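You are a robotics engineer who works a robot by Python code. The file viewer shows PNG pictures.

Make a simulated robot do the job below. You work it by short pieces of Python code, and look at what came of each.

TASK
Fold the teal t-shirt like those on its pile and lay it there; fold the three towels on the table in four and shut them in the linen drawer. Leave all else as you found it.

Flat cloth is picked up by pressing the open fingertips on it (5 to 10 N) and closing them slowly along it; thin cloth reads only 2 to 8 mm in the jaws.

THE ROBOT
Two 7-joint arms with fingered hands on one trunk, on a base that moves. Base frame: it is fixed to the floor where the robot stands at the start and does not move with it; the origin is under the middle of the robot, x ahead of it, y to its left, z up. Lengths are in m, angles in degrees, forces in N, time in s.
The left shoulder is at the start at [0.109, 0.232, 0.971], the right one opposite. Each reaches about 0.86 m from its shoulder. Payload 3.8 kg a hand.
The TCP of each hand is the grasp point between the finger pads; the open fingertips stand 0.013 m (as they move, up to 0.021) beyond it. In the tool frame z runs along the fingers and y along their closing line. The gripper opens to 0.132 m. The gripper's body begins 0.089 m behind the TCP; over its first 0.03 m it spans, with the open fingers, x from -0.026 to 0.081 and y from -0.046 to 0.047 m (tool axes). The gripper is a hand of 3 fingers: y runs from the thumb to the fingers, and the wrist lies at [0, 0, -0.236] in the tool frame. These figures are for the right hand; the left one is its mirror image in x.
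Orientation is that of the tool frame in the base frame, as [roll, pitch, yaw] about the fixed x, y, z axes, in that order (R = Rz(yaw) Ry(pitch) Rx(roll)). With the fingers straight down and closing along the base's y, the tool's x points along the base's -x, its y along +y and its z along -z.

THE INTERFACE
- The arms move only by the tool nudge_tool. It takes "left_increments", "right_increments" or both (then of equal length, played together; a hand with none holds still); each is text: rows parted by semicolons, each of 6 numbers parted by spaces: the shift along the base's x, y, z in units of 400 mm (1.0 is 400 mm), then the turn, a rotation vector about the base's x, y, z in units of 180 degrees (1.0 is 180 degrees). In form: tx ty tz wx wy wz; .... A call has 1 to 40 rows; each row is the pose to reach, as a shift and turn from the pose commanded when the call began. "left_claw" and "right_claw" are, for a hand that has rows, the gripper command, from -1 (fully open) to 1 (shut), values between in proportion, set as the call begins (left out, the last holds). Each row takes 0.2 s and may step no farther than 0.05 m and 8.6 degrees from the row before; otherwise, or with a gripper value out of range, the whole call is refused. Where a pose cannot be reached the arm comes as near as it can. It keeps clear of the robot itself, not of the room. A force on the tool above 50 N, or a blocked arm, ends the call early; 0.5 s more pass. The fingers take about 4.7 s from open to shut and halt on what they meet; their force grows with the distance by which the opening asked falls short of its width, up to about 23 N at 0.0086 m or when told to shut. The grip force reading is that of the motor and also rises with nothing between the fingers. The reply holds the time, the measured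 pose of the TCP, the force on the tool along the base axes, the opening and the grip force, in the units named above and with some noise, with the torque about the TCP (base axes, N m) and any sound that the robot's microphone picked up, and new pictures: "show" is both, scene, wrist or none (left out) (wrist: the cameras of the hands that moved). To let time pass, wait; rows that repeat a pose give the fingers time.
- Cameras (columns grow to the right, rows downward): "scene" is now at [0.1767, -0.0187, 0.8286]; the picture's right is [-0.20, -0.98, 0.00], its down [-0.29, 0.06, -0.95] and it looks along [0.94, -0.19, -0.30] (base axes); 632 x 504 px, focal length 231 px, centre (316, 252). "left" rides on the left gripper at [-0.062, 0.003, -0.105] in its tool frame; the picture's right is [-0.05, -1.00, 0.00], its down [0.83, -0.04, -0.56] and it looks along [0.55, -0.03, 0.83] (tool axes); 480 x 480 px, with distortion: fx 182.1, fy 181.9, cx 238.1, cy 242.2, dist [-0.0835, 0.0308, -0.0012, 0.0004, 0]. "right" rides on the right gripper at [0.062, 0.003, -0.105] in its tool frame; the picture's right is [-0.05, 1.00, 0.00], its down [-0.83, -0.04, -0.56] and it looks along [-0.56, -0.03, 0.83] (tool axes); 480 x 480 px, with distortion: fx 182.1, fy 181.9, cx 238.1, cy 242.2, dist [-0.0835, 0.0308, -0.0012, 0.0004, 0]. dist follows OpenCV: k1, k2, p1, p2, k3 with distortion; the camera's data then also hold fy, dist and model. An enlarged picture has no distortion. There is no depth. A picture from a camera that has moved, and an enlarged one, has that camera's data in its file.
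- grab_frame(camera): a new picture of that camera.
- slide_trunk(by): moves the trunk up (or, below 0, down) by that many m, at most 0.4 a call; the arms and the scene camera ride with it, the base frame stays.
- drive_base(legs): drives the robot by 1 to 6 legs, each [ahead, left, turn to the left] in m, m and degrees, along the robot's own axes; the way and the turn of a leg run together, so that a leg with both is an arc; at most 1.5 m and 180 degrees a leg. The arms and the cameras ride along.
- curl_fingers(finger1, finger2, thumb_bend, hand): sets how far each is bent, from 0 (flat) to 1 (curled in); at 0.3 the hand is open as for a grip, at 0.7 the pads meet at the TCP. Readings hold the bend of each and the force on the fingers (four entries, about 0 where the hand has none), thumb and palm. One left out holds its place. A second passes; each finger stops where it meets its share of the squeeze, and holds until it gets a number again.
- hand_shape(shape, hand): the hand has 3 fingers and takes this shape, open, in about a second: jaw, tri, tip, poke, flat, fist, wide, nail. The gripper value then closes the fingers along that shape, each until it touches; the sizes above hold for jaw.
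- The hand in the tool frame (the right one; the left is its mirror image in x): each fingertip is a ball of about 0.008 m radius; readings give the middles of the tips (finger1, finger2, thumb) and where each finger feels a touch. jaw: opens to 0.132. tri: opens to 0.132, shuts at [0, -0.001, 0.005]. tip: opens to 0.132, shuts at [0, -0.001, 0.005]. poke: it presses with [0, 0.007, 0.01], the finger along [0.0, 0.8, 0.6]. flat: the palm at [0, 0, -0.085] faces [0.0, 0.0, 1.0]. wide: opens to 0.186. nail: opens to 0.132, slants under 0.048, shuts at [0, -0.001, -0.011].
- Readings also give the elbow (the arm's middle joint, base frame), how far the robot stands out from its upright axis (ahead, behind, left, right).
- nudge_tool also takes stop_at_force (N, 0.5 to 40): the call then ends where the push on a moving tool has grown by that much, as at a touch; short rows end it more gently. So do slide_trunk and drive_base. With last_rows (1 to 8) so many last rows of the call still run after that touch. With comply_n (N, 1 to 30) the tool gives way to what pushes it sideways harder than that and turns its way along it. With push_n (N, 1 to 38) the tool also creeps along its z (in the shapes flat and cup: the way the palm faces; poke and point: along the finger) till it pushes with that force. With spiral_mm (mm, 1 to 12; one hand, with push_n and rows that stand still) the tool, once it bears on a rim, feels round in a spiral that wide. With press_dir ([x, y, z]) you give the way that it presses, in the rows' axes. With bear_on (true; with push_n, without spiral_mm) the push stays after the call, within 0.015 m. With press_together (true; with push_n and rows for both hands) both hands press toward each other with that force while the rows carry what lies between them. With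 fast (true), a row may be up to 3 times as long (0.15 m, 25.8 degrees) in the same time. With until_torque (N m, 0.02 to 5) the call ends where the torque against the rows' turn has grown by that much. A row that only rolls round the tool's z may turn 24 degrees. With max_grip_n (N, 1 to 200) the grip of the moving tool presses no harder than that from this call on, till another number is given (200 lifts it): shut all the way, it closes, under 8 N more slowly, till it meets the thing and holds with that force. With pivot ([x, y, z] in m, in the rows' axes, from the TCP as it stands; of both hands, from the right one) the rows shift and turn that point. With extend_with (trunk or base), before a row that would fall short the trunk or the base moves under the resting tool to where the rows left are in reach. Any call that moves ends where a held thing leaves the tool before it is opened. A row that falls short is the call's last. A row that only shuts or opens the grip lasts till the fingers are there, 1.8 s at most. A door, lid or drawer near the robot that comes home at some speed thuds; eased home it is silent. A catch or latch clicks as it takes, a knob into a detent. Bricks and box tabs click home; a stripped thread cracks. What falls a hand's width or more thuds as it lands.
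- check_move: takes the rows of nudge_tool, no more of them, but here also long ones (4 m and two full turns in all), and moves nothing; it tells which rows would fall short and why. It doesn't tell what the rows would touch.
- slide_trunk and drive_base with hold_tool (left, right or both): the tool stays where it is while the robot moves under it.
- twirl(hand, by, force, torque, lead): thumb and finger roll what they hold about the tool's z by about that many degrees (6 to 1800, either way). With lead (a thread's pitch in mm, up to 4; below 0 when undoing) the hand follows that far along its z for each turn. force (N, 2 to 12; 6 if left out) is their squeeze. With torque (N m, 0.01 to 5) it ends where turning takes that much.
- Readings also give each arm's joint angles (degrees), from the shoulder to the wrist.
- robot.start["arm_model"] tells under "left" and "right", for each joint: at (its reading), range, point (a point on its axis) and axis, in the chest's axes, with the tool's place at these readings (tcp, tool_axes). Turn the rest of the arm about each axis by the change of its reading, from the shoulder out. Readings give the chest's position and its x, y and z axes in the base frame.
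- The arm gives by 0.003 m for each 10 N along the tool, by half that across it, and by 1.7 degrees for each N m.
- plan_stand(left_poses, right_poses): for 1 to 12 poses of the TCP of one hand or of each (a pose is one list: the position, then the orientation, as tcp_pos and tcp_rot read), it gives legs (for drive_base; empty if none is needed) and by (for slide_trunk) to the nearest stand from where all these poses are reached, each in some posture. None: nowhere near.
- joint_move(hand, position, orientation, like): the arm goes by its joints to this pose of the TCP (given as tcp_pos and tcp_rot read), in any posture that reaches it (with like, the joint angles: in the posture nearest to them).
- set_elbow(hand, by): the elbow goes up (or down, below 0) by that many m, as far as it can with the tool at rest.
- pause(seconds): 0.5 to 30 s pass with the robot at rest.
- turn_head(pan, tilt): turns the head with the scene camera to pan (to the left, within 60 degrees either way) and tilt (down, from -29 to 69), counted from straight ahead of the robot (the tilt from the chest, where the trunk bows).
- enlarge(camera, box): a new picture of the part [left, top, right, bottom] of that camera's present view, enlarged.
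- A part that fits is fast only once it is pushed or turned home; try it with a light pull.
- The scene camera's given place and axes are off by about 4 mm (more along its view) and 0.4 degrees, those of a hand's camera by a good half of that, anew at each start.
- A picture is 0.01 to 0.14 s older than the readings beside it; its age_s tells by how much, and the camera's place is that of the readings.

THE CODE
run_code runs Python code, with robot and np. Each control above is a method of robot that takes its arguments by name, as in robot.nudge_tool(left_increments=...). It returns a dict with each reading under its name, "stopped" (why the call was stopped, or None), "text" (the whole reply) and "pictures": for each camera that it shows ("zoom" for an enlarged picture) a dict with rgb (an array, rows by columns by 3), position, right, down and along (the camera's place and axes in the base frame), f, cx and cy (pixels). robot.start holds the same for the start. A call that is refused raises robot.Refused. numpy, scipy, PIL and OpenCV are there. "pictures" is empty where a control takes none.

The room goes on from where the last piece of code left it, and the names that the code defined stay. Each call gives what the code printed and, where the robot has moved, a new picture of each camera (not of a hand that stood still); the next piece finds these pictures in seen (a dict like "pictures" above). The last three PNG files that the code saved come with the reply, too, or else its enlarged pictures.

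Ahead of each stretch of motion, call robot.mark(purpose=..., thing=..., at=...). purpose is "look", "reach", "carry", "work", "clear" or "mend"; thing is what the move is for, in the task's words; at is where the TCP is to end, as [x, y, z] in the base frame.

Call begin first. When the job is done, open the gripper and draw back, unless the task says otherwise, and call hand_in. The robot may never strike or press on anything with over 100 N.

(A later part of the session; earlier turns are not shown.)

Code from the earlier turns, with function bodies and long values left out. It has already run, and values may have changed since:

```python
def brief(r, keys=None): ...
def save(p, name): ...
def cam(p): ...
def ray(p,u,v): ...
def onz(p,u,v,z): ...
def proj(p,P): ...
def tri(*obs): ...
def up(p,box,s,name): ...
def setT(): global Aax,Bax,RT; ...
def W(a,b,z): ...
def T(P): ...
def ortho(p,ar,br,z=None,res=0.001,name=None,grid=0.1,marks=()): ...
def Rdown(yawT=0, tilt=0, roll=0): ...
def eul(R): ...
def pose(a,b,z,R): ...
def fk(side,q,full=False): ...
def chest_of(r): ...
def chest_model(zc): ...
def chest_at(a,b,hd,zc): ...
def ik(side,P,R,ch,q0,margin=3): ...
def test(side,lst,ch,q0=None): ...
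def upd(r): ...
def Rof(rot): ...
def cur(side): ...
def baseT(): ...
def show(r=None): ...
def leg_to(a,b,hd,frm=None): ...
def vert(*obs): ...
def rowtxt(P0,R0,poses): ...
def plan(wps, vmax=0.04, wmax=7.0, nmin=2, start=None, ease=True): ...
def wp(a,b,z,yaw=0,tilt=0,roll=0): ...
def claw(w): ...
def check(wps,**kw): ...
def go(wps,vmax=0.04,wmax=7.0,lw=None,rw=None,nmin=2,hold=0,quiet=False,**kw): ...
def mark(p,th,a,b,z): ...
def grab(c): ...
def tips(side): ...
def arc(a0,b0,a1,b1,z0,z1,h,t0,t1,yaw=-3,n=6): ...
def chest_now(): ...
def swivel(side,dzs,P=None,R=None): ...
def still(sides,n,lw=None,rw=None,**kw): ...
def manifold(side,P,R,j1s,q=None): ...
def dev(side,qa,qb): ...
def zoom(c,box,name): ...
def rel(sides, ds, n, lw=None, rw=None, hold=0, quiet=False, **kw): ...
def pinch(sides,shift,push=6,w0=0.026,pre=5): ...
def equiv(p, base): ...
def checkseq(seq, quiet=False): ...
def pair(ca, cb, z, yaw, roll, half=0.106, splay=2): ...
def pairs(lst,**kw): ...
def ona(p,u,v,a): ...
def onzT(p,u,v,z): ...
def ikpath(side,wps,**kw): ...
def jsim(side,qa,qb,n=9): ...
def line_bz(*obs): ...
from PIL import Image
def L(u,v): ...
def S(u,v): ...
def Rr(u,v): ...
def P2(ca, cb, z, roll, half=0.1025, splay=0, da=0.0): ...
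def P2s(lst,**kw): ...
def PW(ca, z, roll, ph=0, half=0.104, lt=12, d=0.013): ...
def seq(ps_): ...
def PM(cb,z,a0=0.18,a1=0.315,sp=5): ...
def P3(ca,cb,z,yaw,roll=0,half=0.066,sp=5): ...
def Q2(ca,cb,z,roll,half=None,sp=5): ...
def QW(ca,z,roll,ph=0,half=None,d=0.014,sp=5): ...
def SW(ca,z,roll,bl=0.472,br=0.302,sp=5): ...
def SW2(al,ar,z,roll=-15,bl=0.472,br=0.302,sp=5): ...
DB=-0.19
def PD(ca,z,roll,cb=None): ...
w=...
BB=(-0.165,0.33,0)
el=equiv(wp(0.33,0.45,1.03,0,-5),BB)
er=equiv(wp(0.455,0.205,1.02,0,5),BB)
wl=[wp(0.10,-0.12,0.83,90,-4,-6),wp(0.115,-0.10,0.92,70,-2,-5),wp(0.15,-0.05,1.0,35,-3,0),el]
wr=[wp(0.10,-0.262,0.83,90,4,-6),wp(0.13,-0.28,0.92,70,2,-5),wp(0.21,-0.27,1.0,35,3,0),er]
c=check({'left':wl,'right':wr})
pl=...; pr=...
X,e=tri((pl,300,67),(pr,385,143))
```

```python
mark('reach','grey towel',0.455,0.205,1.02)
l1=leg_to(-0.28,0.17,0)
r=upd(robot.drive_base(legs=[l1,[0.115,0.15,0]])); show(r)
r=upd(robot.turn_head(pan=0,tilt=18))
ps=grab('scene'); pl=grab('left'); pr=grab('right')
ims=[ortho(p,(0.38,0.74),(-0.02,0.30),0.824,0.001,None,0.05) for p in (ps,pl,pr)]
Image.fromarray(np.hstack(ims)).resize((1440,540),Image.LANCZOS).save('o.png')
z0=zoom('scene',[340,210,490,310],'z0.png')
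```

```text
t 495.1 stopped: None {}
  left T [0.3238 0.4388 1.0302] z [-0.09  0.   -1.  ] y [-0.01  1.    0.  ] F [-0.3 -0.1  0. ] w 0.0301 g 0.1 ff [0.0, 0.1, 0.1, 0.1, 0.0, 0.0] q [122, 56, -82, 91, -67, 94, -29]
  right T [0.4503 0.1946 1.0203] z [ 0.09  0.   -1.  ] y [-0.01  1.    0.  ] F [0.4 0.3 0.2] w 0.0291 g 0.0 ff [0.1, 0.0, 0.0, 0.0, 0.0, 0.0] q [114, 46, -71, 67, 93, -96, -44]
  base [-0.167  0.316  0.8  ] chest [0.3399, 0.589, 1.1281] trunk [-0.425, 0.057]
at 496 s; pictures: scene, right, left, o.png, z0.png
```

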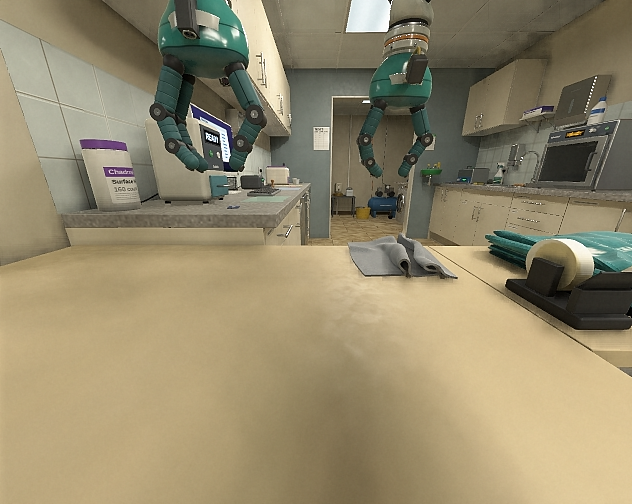

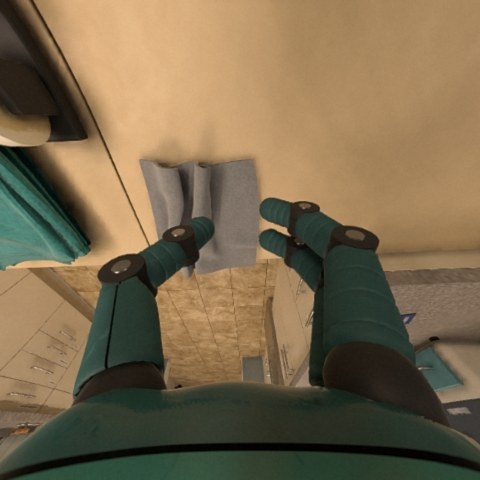

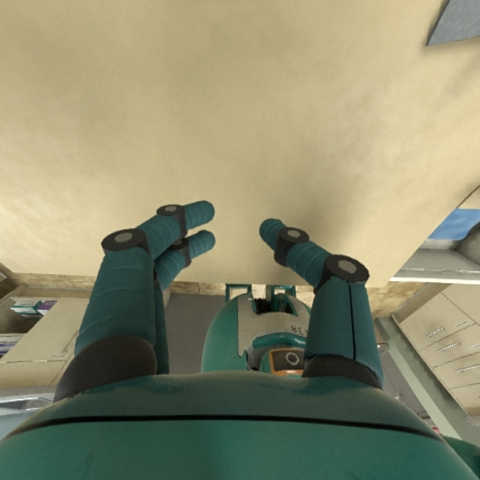

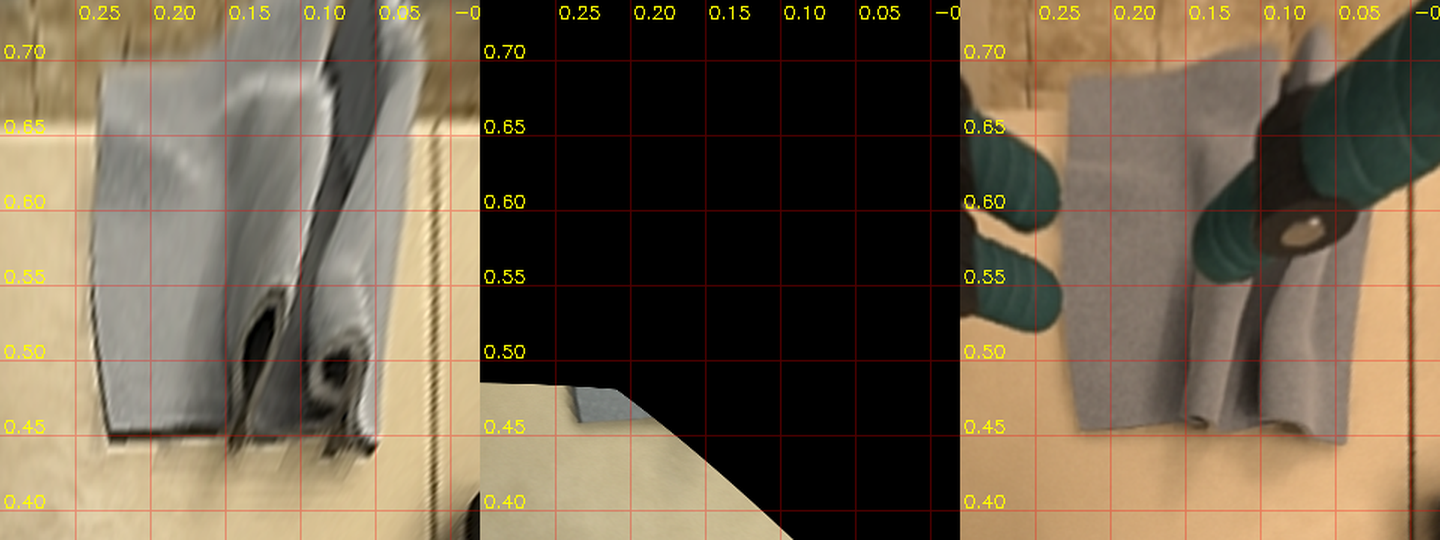

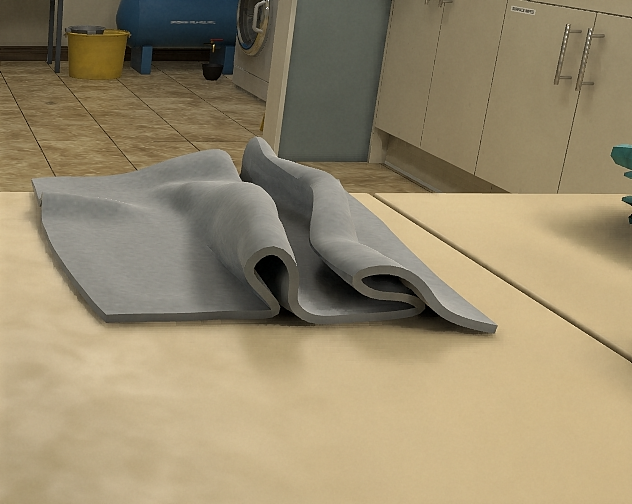

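```python
wr=[wp(0.472,0.196,0.90,6,4),wp(0.480,0.1935,0.839,8,3)]
c=check({'right':wr})
if 'every row' in c['text']:
    mark('reach','grey towel',0.48,0.1935,0.836)
    go({'right':wr},vmax=0.035)
    pr=grab('right')
    ortho(pr,(0.42,0.56),(0.12,0.28),0.824,0.0003,'o.png',0.02,marks=[t[:2] for t in tips('right')])
```

```text
6 rows: every row is in reach
right fingertips at the last pose, as now bent (base frame): [[0.872, 0.273, 0.832], [0.895, 0.267, 0.835], [0.873, 0.224, 0.835]]
EXTRA ["right joints allow a turn about the tool's z of: [230.0, -110.0]"]
t 498.2 stopped: None {}
  left T [0.3245 0.4405 1.0299] z [-0.09  0.   -1.  ] y [-0.01  1.    0.  ] F [-0.   0.3  0.2] w 0.0301 g 0.1 ff [0.0, 0.0, 0.0, 0.0, 0.1, 0.0] q [122, 56, -82, 91, -67, 94, -29]
  right T [0.4797 0.1939 0.8394] z [ 0.05  0.01 -1.  ] y [-0.14  0.99  0.  ] F [0.3 0.3 0. ] w 0.0291 g 0.0 ff [0.1, 0.1, 0.2, 0.0, 0.0, 0.0] q [100, 37, -75, 55, 87, -82, -58]
  base [-0.167  0.317  0.8  ] chest [0.3416, 0.5902, 1.128] trunk [-0.425, 0.057]
at 498 s; pictures: scene, right, o.png
```

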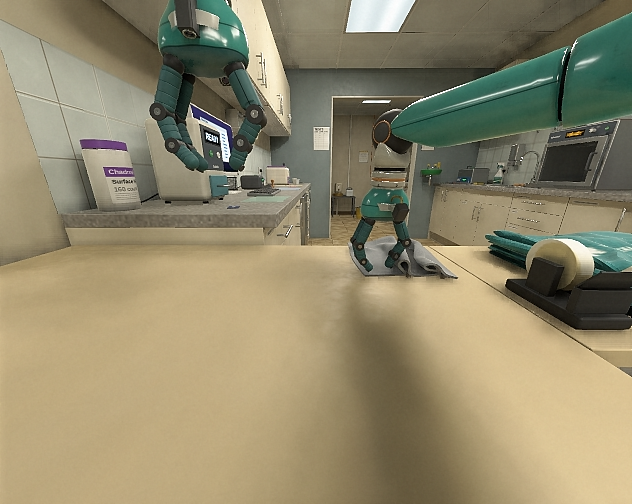

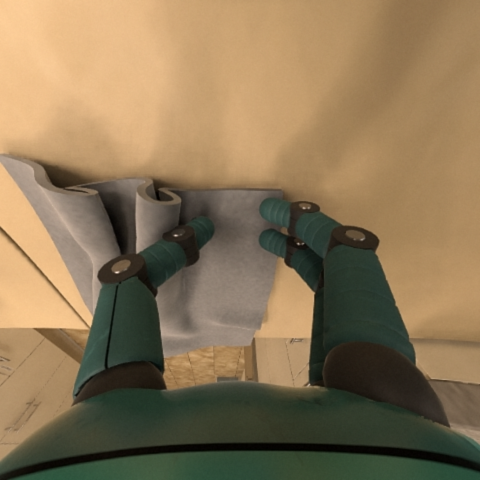

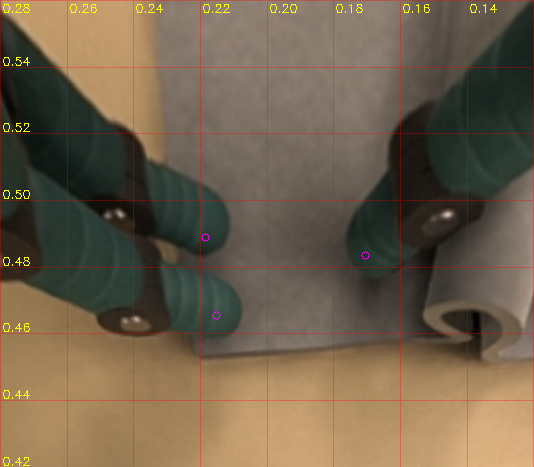

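```python
mark('work','grey towel',0.48,0.1935,0.834)
pinch(['right'],{},w0=0.03,pre=4)
wr=[wp(0.465,0.198,0.85,8,4),wp(0.33,0.25,0.85,6,5),wp(0.22,0.29,0.845,4,5)]
wl=[wp(0.34,0.45,1.02,0,-5),wp(0.385,0.43,0.98,0,-5),wp(0.41,0.35,0.93,0,-5)]
c=check({'left':wl,'right':wr},vmax=0.03)
if 'every row' in c['text']:
    mark('work','grey towel',0.22,0.29,0.845)
    go({'left':wl,'right':wr},vmax=0.03)
    ps=grab('scene'); pl=grab('left'); pr=grab('right')
    ims=[ortho(p,(0.16,0.52),(0.05,0.42),0.824,0.001,None,0.05,marks=[t[:2] for t in tips('left')]) for p in (ps,pl,pr)]
    Image.fromarray(np.hstack(ims)).resize((1665,540),Image.LANCZOS).save('o.png')
```

```text
EXTRA ['left_mean force: [0.07, 0.38, 0.12]', 'right_mean force: [0.04, 0.18, 2.79]']
EXTRA ['left_mean force: [-0.03, 0.25, 0.13]', 'right_mean force: [-0.03, 1.23, 5.68]']
t 503.6 stopped: None {}
  left T [0.3239 0.4406 1.03  ] z [-0.09  0.   -1.  ] y [-0.01  1.    0.  ] F [-0.1  0.4  0.2] w 0.0301 g 0.0 ff [0.0, 0.1, 0.1, 0.0, 0.1, 0.0] q [122, 56, -82, 91, -67, 94, -29]
  right T [0.4808 0.1949 0.8323] z [ 0.06  0.01 -1.  ] y [-0.14  0.99  0.  ] F [-0.7  1.1  6.1] w 0.0 g 22.4 ff [0.0, 0.1, 0.0, 0.1, 0.0, 0.0] q [99, 36, -75, 54, 86, -81, -58]
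  base [-0.167  0.317  0.8  ] chest [0.3411, 0.5906, 1.128] trunk [-0.425, 0.057]
11 rows: every row is in reach
left fingertips at the last pose, as now bent (base frame): [[0.89, 0.436, 0.924], [0.867, 0.445, 0.926], [0.861, 0.397, 0.926]]
right fingertips at the last pose, as now bent (base frame): [[0.662, 0.442, 0.835], [0.685, 0.435, 0.836], [0.668, 0.423, 0.837]]
EXTRA ["left joints allow a turn about the tool's z of: [130.0, -220.0]", "right joints allow a turn about the tool's z of: [180.0, -180.0]"]
t 506.3 stopped: None {}
  left T [0.4104 0.3495 0.9297] z [-0.09  0.   -1.  ] y [-0.  1.  0.] F [-0.6  0.1  0.1] w 0.0301 g 0.1 ff [0.0, 0.0, 0.1, 0.0, 0.0, 0.0] q [115, 31, -85, 58, -74, 89, -40]
  right T [0.219  0.2882 0.8418] z [ 0.08 -0.   -1.  ] y [-0.07  1.   -0.01] F [0.8 0.5 0.1] w 0.0 g 22.9 ff [0.0, 0.0, 0.1, 0.0, 0.1, 0.0] q [97, 42, -77, 119, 77, -87, 4]
  base [-0.167  0.317  0.8  ] chest [0.3415, 0.5903, 1.1282] trunk [-0.425, 0.057]
at 506 s; pictures: scene, right, left, o.png
```

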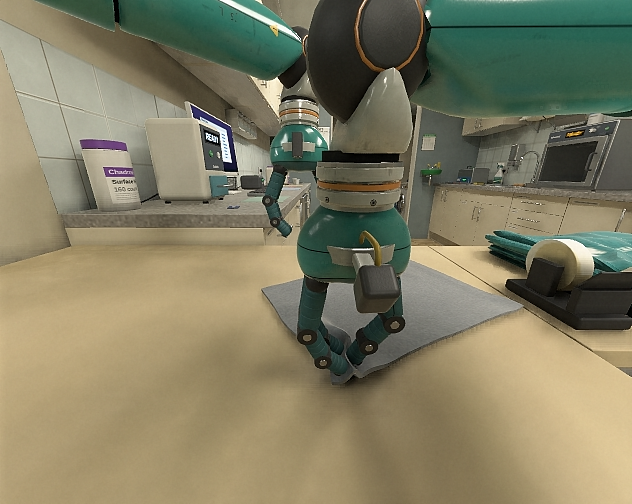

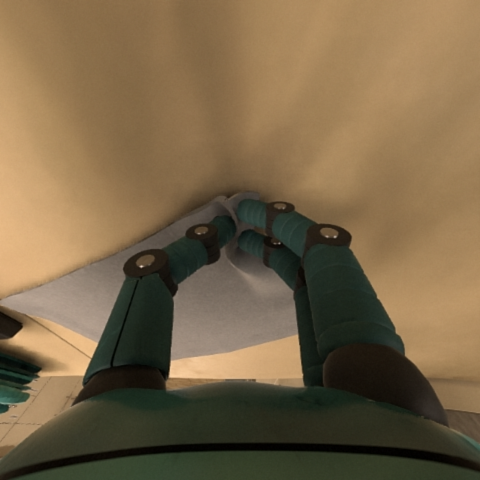

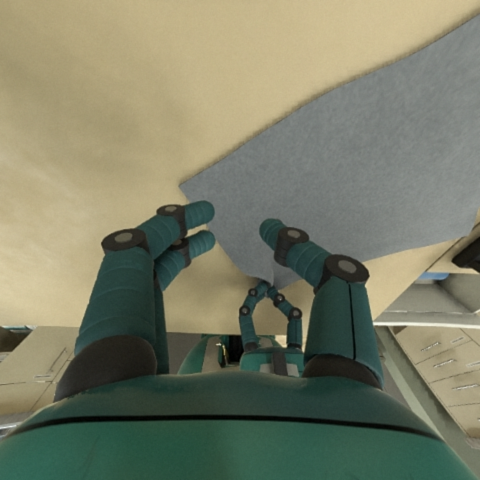

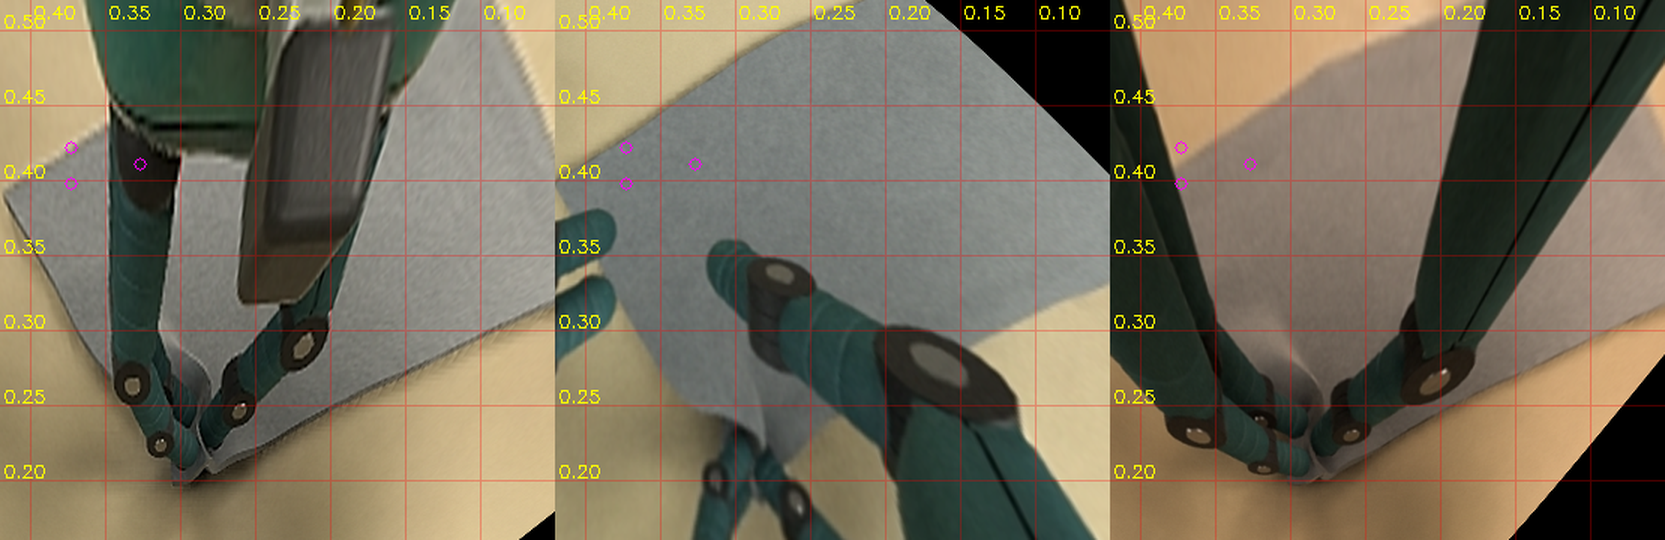

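```python
wr=[wp(0.203,0.35,0.842,9,5),wp(0.187,0.42,0.838,15,5)]
wl=[wp(0.415,0.33,0.93,5,-4),wp(0.418,0.305,0.93,12,-3)]
w2={'right':[wp(0.188,0.415,0.87,15,5),wp(0.205,0.33,0.905,13,4),wp(0.222,0.26,0.90,12,3)],'left':[wp(0.417,0.304,0.925,12,-3),wp(0.415,0.302,0.91,12,-3),wp(0.413,0.30,0.90,12,-3)]}
c=check({'left':wl+w2['left'],'right':wr+w2['right']},vmax=0.03)
if 'every row' in c['text']:
    mark('work','grey towel',0.187,0.42,0.838)
    go({'left':wl,'right':wr},vmax=0.03)
    mark('reach','grey towel',0.222,0.26,0.90)
    still(['right'],3,rw=0.034)
    go(w2,vmax=0.035)
    ps=grab('scene'); pl=grab('left'); pr=grab('right')
    ims=[ortho(p,(0.12,0.54),(0.02,0.52),0.824,0.001,None,0.05,marks=[t[:2] for s in('left','right') for t in tips(s)]) for p in (ps,pl,pr)]
    Image.fromarray(np.hstack(ims)).save('o.png')
```

```text
14 rows: every row is in reach
left fingertips at the last pose, as now bent (base frame): [[0.87, 0.392, 0.894], [0.847, 0.396, 0.896], [0.851, 0.348, 0.896]]
right fingertips at the last pose, as now bent (base frame): [[0.653, 0.414, 0.894], [0.676, 0.41, 0.894], [0.661, 0.395, 0.896]]
EXTRA ["left joints allow a turn about the tool's z of: [140.0, -210.0]", "right joints allow a turn about the tool's z of: [180.0, -170.0]"]
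t 507.9 stopped: None {}
  left T [0.418  0.3054 0.9305] z [-0.05 -0.02 -1.  ] y [-0.2   0.98 -0.01] F [-0.2  0.2  0. ] w 0.0301 g 0.0 ff [0.0, 0.1, 0.1, 0.0, 0.0, 0.0] q [117, 24, -85, 51, -75, 88, -28]
  right T [0.1873 0.4202 0.8381] z [ 0.08  0.02 -1.  ] y [-0.25  0.97  0.  ] F [0.6 0.2 0.1] w 0.0 g 23.1 ff [0.0, 0.1, 0.0, 0.1, 0.0, 0.0] q [103, 20, -78, 104, 77, -87, 2]
  base [-0.167  0.317  0.8  ] chest [0.3416, 0.5901, 1.1274] trunk [-0.425, 0.057]
EXTRA ['left_mean force: [0.1, 0.47, -0.06]', 'right_mean force: [0.61, 0.07, 0.1]']
t 509.2 stopped: None {}
  left T [0.4181 0.3054 0.9302] z [-0.05 -0.02 -1.  ] y [-0.2   0.98 -0.01] F [-0.2  0.6  0.1] w 0.0301 g 0.1 ff [0.0, 0.1, 0.0, 0.0, 0.1, 0.0] q [117, 24, -85, 51, -75, 88, -28]
  right T [0.1877 0.4203 0.8381] z [ 0.08  0.03 -1.  ] y [-0.25  0.97  0.  ] F [0.7 0.3 0.2] w 0.0362 g 0.0 ff [0.0, 0.0, 0.0, 0.0, 0.0, 0.0] q [103, 20, -78, 104, 77, -87, 2]
  base [-0.167  0.317  0.8  ] chest [0.3416, 0.59, 1.1275] trunk [-0.425, 0.057]
EXTRA ["left joints allow a turn about the tool's z of: [140.0, -200.0]", "right joints allow a turn about the tool's z of: [180.0, -160.0]"]
t 511.3 stopped: None {}
  left T [0.4134 0.2998 0.8998] z [-0.05 -0.01 -1.  ] y [-0.2   0.98  0.  ] F [-0.7 -0.2 -0.2] w 0.0301 g 0.1 ff [0.0, 0.0, 0.0, 0.0, 0.0, 0.1] q [114, 23, -86, 52, -76, 85, -27]
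  right T [0.2222 0.2602 0.8999] z [ 0.05  0.01 -1.  ] y [-0.21  0.98 -0.  ] F [0.4 0.5 0. ] w 0.036 g 0.1 ff [0.1, 0.0, 0.0, 0.0, 0.1, 0.0] q [99, 49, -70, 122, 87, -91, -8]
  base [-0.167  0.317  0.8  ] chest [0.3415, 0.5904, 1.1282] trunk [-0.425, 0.057]
at 511 s; pictures: scene, right, left, o.png
```

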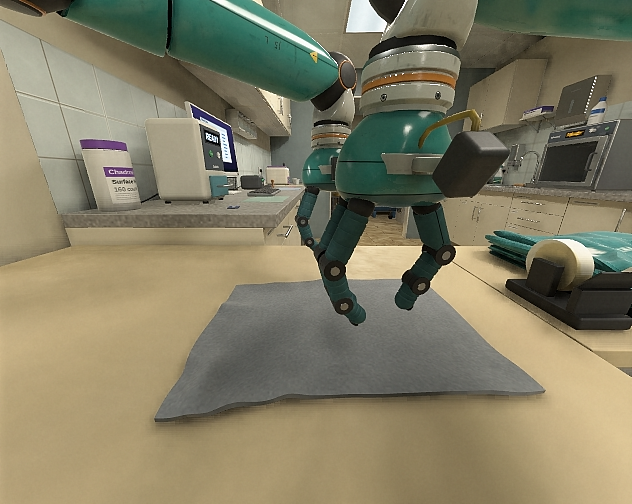

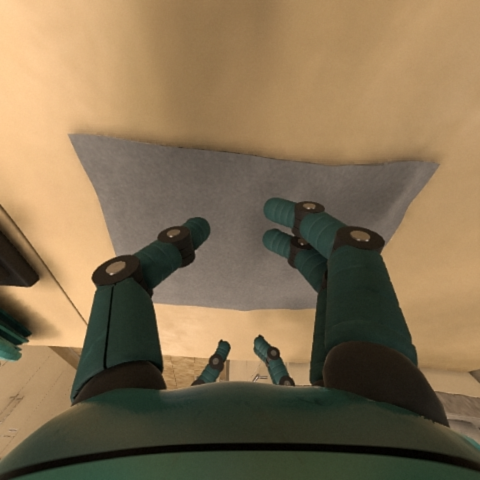

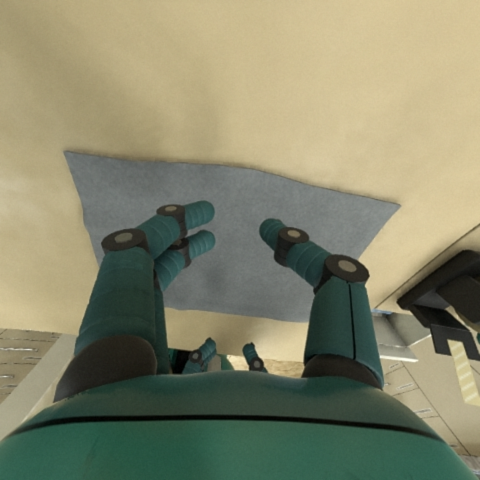

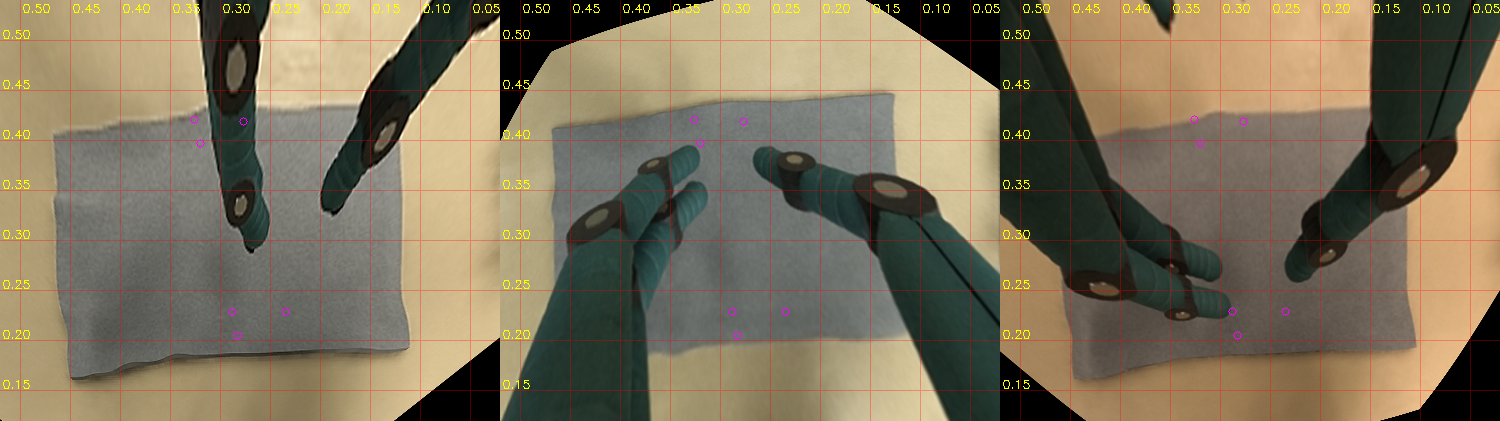

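```python
pts=[onzT(pl,64,151,0.824),onzT(pl,401,205,0.824),onzT(pr,439,164,0.824),onzT(pr,68,135,0.824)]
print([p.round(3) for p in pts],(pts[0]+pts[1])/2,(pts[2]+pts[3])/2)
HG=0.101
e=P3(0.310,0.2868,0.839,5,half=HG,sp=2)
mark('reach','grey towel',0.209,0.278,0.836)
go({s:[e[s]] for s in e},vmax=0.03,lw=0.036,quiet=True)
mark('work','grey towel',0.209,0.278,0.834)
pinch(['left','right'],{},w0=0.036,pre=4)
z1=zoom('left',[130,130,350,350],'z1.png'); z2=zoom('right',[130,130,350,350],'z2.png')
```

```text
[array([0.411, 0.468, 0.824]), array([0.447, 0.126, 0.824]), array([0.162, 0.446, 0.824]), array([0.194, 0.104, 0.824])] [0.42894709 0.29692976 0.824     ] [0.17798994 0.27510638 0.824     ]
EXTRA ["left joints allow a turn about the tool's z of: [140.0, -210.0]", "right joints allow a turn about the tool's z of: [180.0, -170.0]"]
EXTRA ['left_mean force: [-0.54, 0.59, 3.93]', 'right_mean force: [0.6, 0.31, 2.75]']
EXTRA ['left_mean force: [-0.79, 1.69, 4.94]', 'right_mean force: [0.7, -0.01, 6.05]']
t 518.3 stopped: None {}
  left T [0.4099 0.2962 0.8335] z [-0.03 -0.01 -1.  ] y [-0.09  1.   -0.  ] F [-1.4  1.7  5.8] w 0.0 g 23.5 ff [0.1, 0.0, 0.1, 0.0, 0.0, 0.0] q [109, 20, -88, 52, -80, 79, -32]
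  right T [0.2099 0.2782 0.8315] z [ 0.04  0.   -1.  ] y [-0.09  1.    0.  ] F [0.8 0.7 4.9] w 0.0087 g 23.3 ff [0.1, 0.1, 0.0, 0.1, 0.1, 0.0] q [93, 44, -75, 120, 77, -88, 2]
  base [-0.167  0.317  0.8  ] chest [0.3407, 0.5908, 1.1282] trunk [-0.425, 0.057]
at 518 s; pictures: scene, right, left, z1.png, z2.png
```

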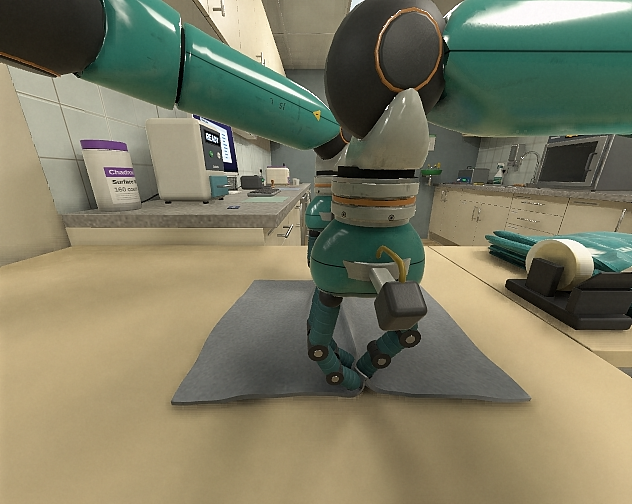

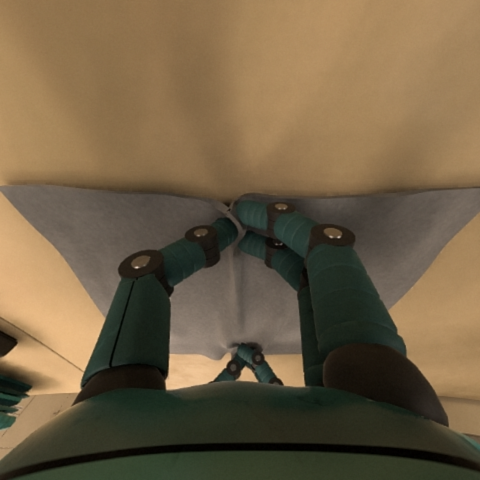

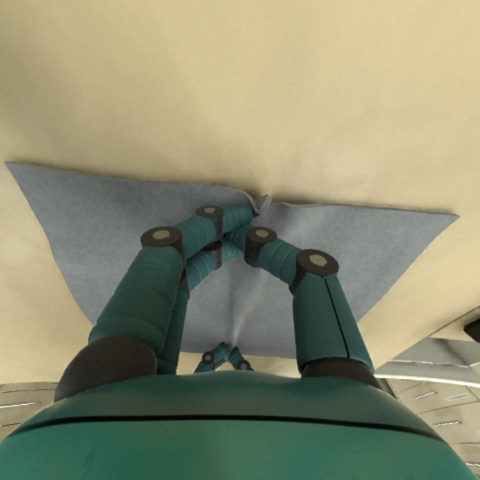

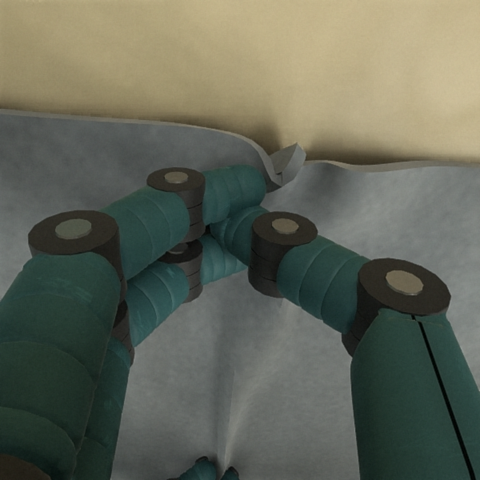

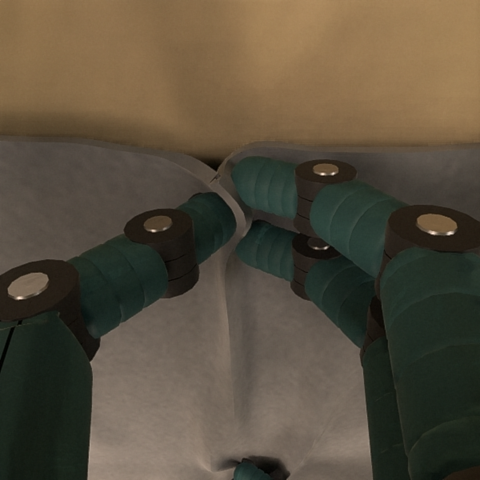

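```python
HG=0.100
w=seq([P3(0.310,0.287,0.90,5,half=HG,sp=2),P3(0.315,0.295,1.0,8,half=HG,sp=2),P3(0.36,0.32,1.025,48,8,half=HG,sp=2),P3(0.435,0.33,1.0,90,20,half=HG,sp=2)])
c=check(w,vmax=0.03,wmax=6)
if 'every row' in c['text']:
    mark('work','grey towel',0.435,0.23,1.0)
    go(w,vmax=0.03,wmax=6,hold=1)
    ps=grab('scene'); pl=grab('left'); pr=grab('right')
    z0=zoom('scene',[200,150,420,330],'z0.png'); z1=zoom('left',[130,100,350,320],'z1.png'); z2=zoom('right',[130,100,350,320],'z2.png')
```

```text
23 rows: every row is in reach
left fingertips at the last pose, as now bent (base frame): [[0.929, 0.494, 0.995], [0.919, 0.472, 0.995], [0.923, 0.484, 0.997]]
right fingertips at the last pose, as now bent (base frame): [[0.839, 0.289, 0.992], [0.847, 0.312, 0.992], [0.856, 0.295, 0.999]]
EXTRA ["left joints allow a turn about the tool's z of: [230.0, -110.0]", "right joints allow a turn about the tool's z of: [300.0, -50.0]"]
t 524.0 stopped: None {}
  left T [0.4351 0.4298 0.9967] z [ 0.34 -0.03 -0.94] y [-0.94  0.   -0.34] F [-0.8 -0.3  0.3] w 0.0 g 2.8 ff [0.0, 0.0, 0.0, 0.1, 0.1, 0.0] q [122, 55, -90, 91, -88, 72, 62]
  right T [0.4347 0.2299 0.9972] z [ 0.35  0.03 -0.94] y [-0.94  0.   -0.35] F [ 0.4  0.5 -0.3] w 0.0068 g 23.0 ff [0.1, 0.0, 0.0, 0.1, 0.0, 0.1] q [109, 51, -69, 91, 80, -86, -115]
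  base [-0.167  0.317  0.8  ] chest [0.3417, 0.5902, 1.1279] trunk [-0.425, 0.057]
at 524 s; pictures: scene, right, left, z0.png, z1.png, z2.png
```

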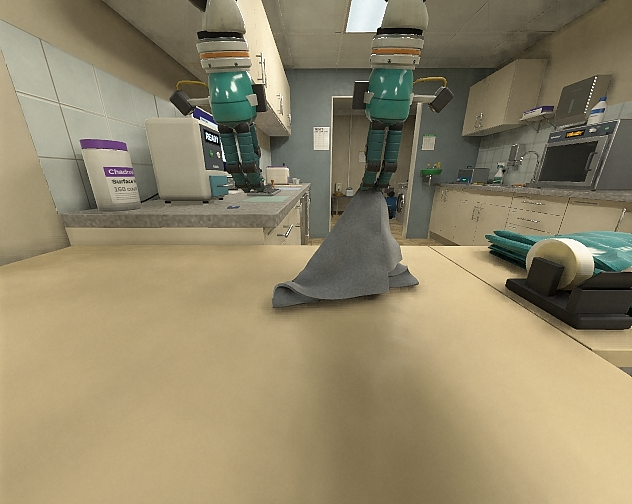

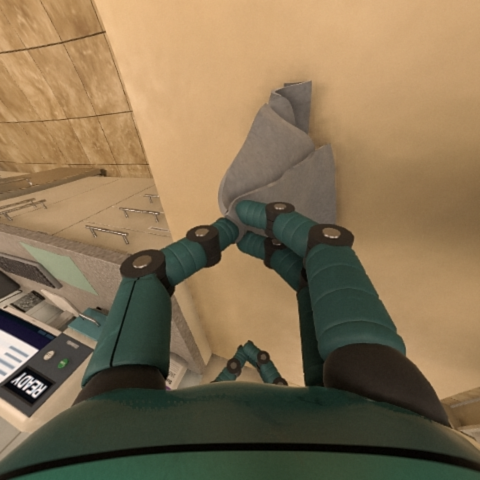

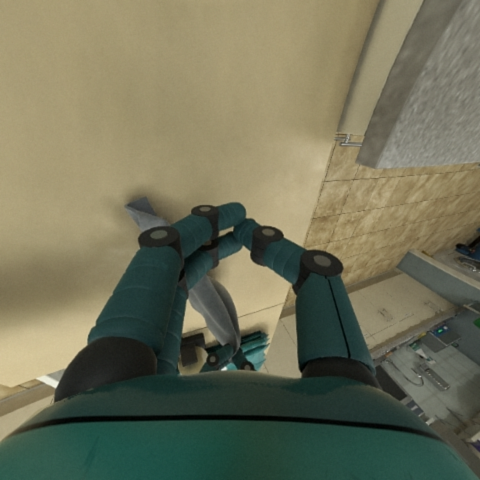

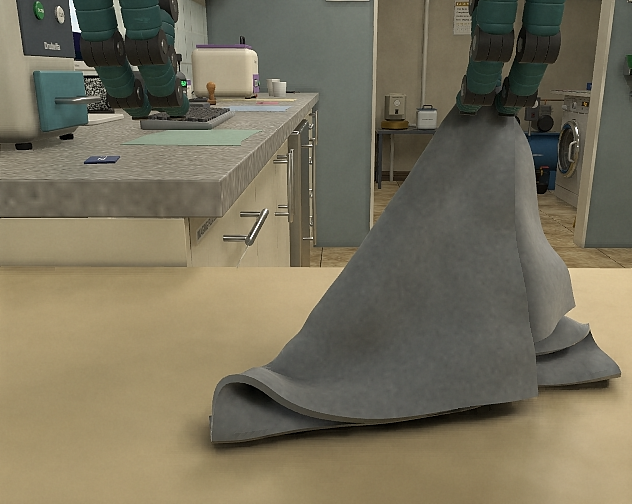

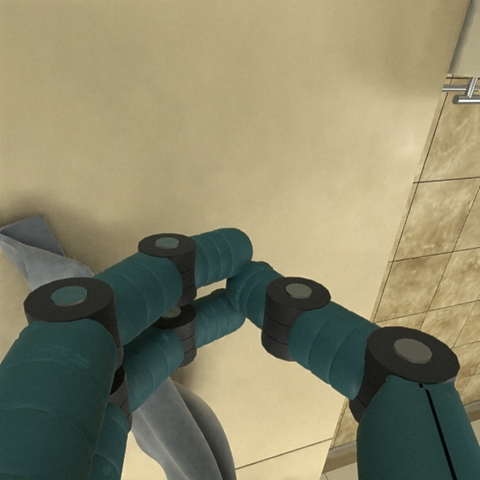

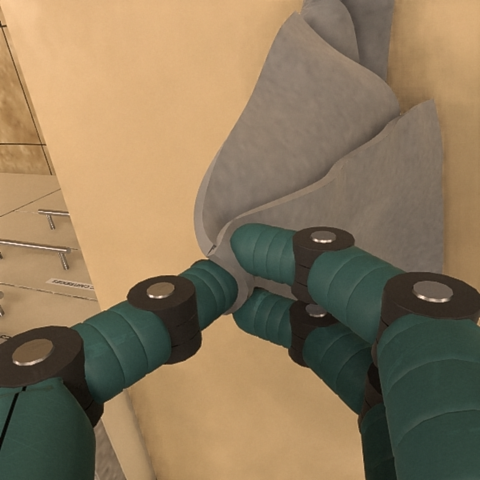

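```python
z0=zoom('scene',[262,180,430,320],'z0.png'); z1=zoom('left',[110,175,260,385],'z1.png'); z2=zoom('right',[205,65,365,245],'z2.png')
Image.open('z0.png').resize((1264,1008),Image.LANCZOS).save('z0.png')
Image.open('z1.png').resize((800,800),Image.LANCZOS).save('z1.png')
Image.open('z2.png').resize((800,800),Image.LANCZOS).save('z2.png')
for n,o in [('left end',((ps,273,306),(pl,146,197))),('near corner',((ps,387,291),(pr,331,143))),('far corner',((ps,400,259),(pr,268,103))),('right end',((ps,419,284),(pr,311,81)))]:
    X,e=tri(*o); print(n,T(X).round(3),e)
```

```text
left end [0.359 0.391 0.808] [0.0009, 0.0009]
near corner [0.376 0.2   0.826] [0.0039, 0.0039]
far corner [0.448 0.157 0.858] [0.0041, 0.0041]
right end [0.408 0.136 0.825] [0.0012, 0.0012]
at 524 s; pictures: z0.png, z1.png, z2.png
```

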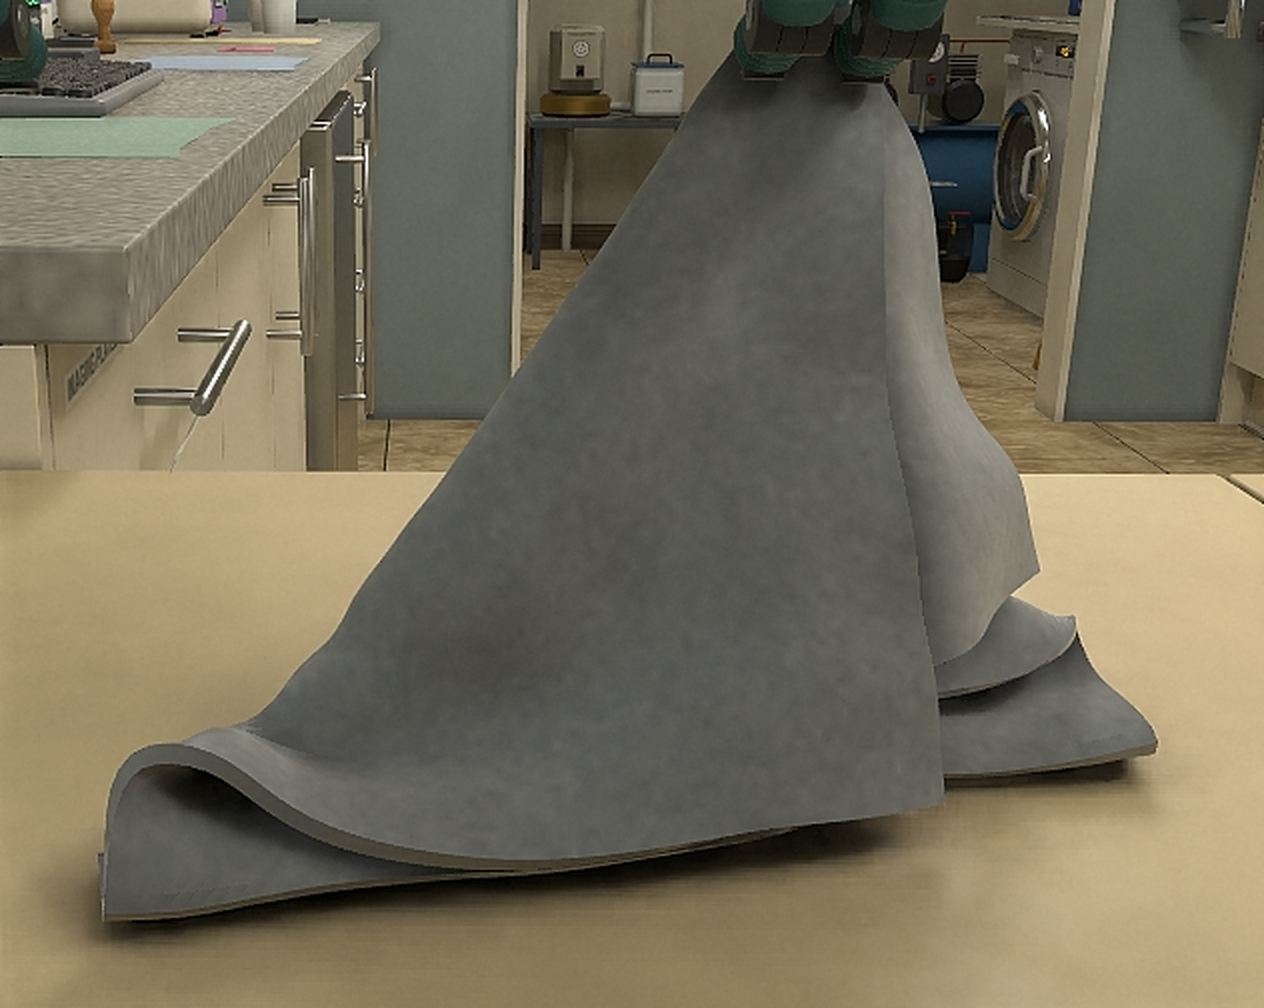

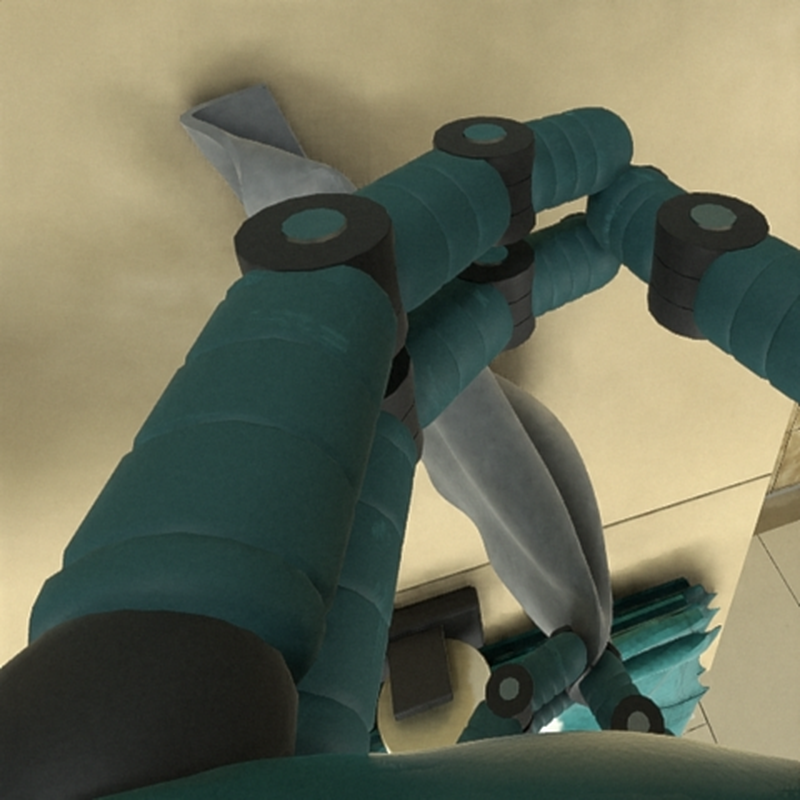

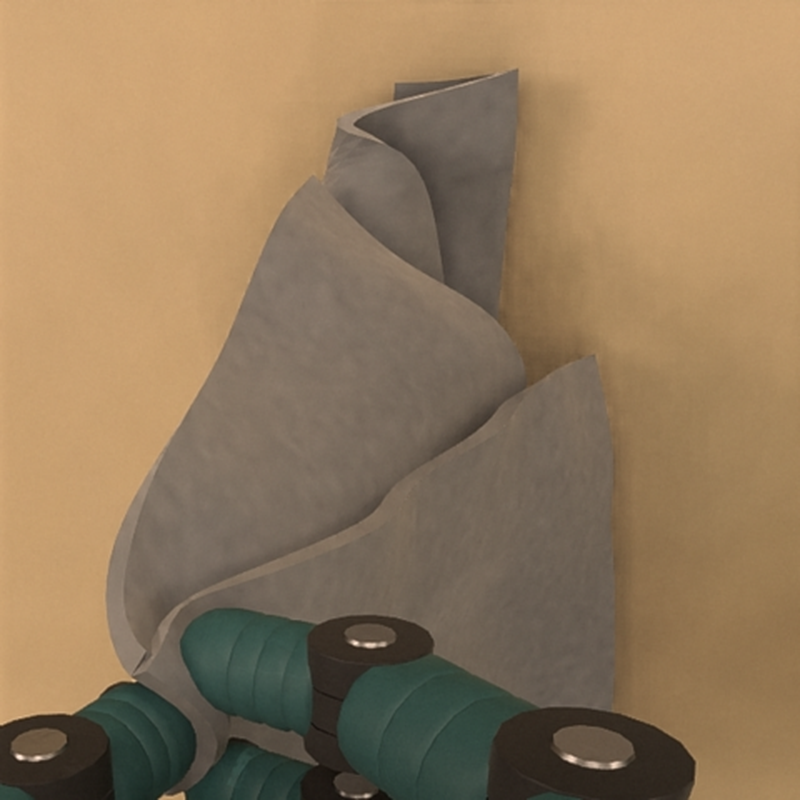

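```python
wr=[wp(0.40,0.235,1.12,90,2,-20),wp(0.34,0.25,1.235,90,0,-20)]
wl=[wp(0.39,0.47,1.0,90,-35,-12),wp(0.335,0.47,0.985,90,-72,0)]
ikpath('left',wl); ikpath('right',wr)
c=check({'right':wr,'left':wl},wmax=6)
if 'every row' in c['text']:
    mark('mend','grey towel',0.34,0.25,1.235)
    go({'right':wr,'left':wl},wmax=6,lw=0.04,hold=4)
    robot.pause(seconds=1.0)
    z1=zoom('scene',[250,0,480,260],'z1.png')
    z2=zoom('left',[130,150,350,370],'z2.png')
    Image.open('z2.png').rotate(180).resize((960,960),Image.LANCZOS).save('z2.png')
```

```text
([121, 58, -89, 93, -86, 70, 60], np.float64(0.0))
   ([110, 73, -80, 97, -69, 60, 42], np.float64(0.0))
   ([94, 79, -70, 96, -44, 55, 21], np.float64(0.0))
   ([76, 79, -61, 94, -22, 56, 3], np.float64(0.0))
   ([73, 78, -59, 94, -18, 57, 0], np.float64(0.0))
   ([111, 51, -68, 91, 81, -88, -115], np.float64(0.0))
   ([121, 52, -64, 89, 89, -98, -116], np.float64(0.0))
   ([132, 50, -61, 85, 96, -109, -113], np.float64(0.0))
   ([134, 49, -61, 84, 97, -111, -113], np.float64(0.0))
13 rows: every row is in reach
left fingertips at the last pose, as now bent (base frame): [[0.842, 0.558, 0.972], [0.838, 0.551, 0.995], [0.848, 0.553, 0.984]]
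right fingertips at the last pose, as now bent (base frame): [[0.758, 0.342, 1.23], [0.767, 0.365, 1.23], [0.775, 0.349, 1.237]]
EXTRA ['left_mean force: [-1.9, 1.44, 0.04]', 'right_mean force: [0.52, 0.55, -0.43]', "left joints allow a turn about the tool's z of: [200.0, -210.0]", "right joints allow a turn about the tool's z of: [300.0, -60.0]"]
t 528.6 stopped: None {}
  left T [0.3346 0.4689 0.9852] z [-0.   -0.95 -0.31] y [-1.  0. -0.] F [-2.6  1.   0.3] w 0.0399 g 0.0 ff [0.0, 0.0, 0.0, 0.2, 0.0, 0.0] q [73, 78, -59, 94, -19, 57, 0]
  right T [0.3396 0.2498 1.2349] z [ 0.34  0.   -0.94] y [-0.94 -0.   -0.34] F [ 0.4  0.7 -0.4] w 0.0068 g 23.1 ff [0.1, 0.0, 0.0, 0.0, 0.1, 0.0] q [140, 52, -71, 84, 104, -104, -114]
  base [-0.167  0.317  0.8  ] chest [0.3411, 0.5903, 1.1284] trunk [-0.425, 0.057]
at 530 s; pictures: scene, right, left, z1.png, z2.png
```

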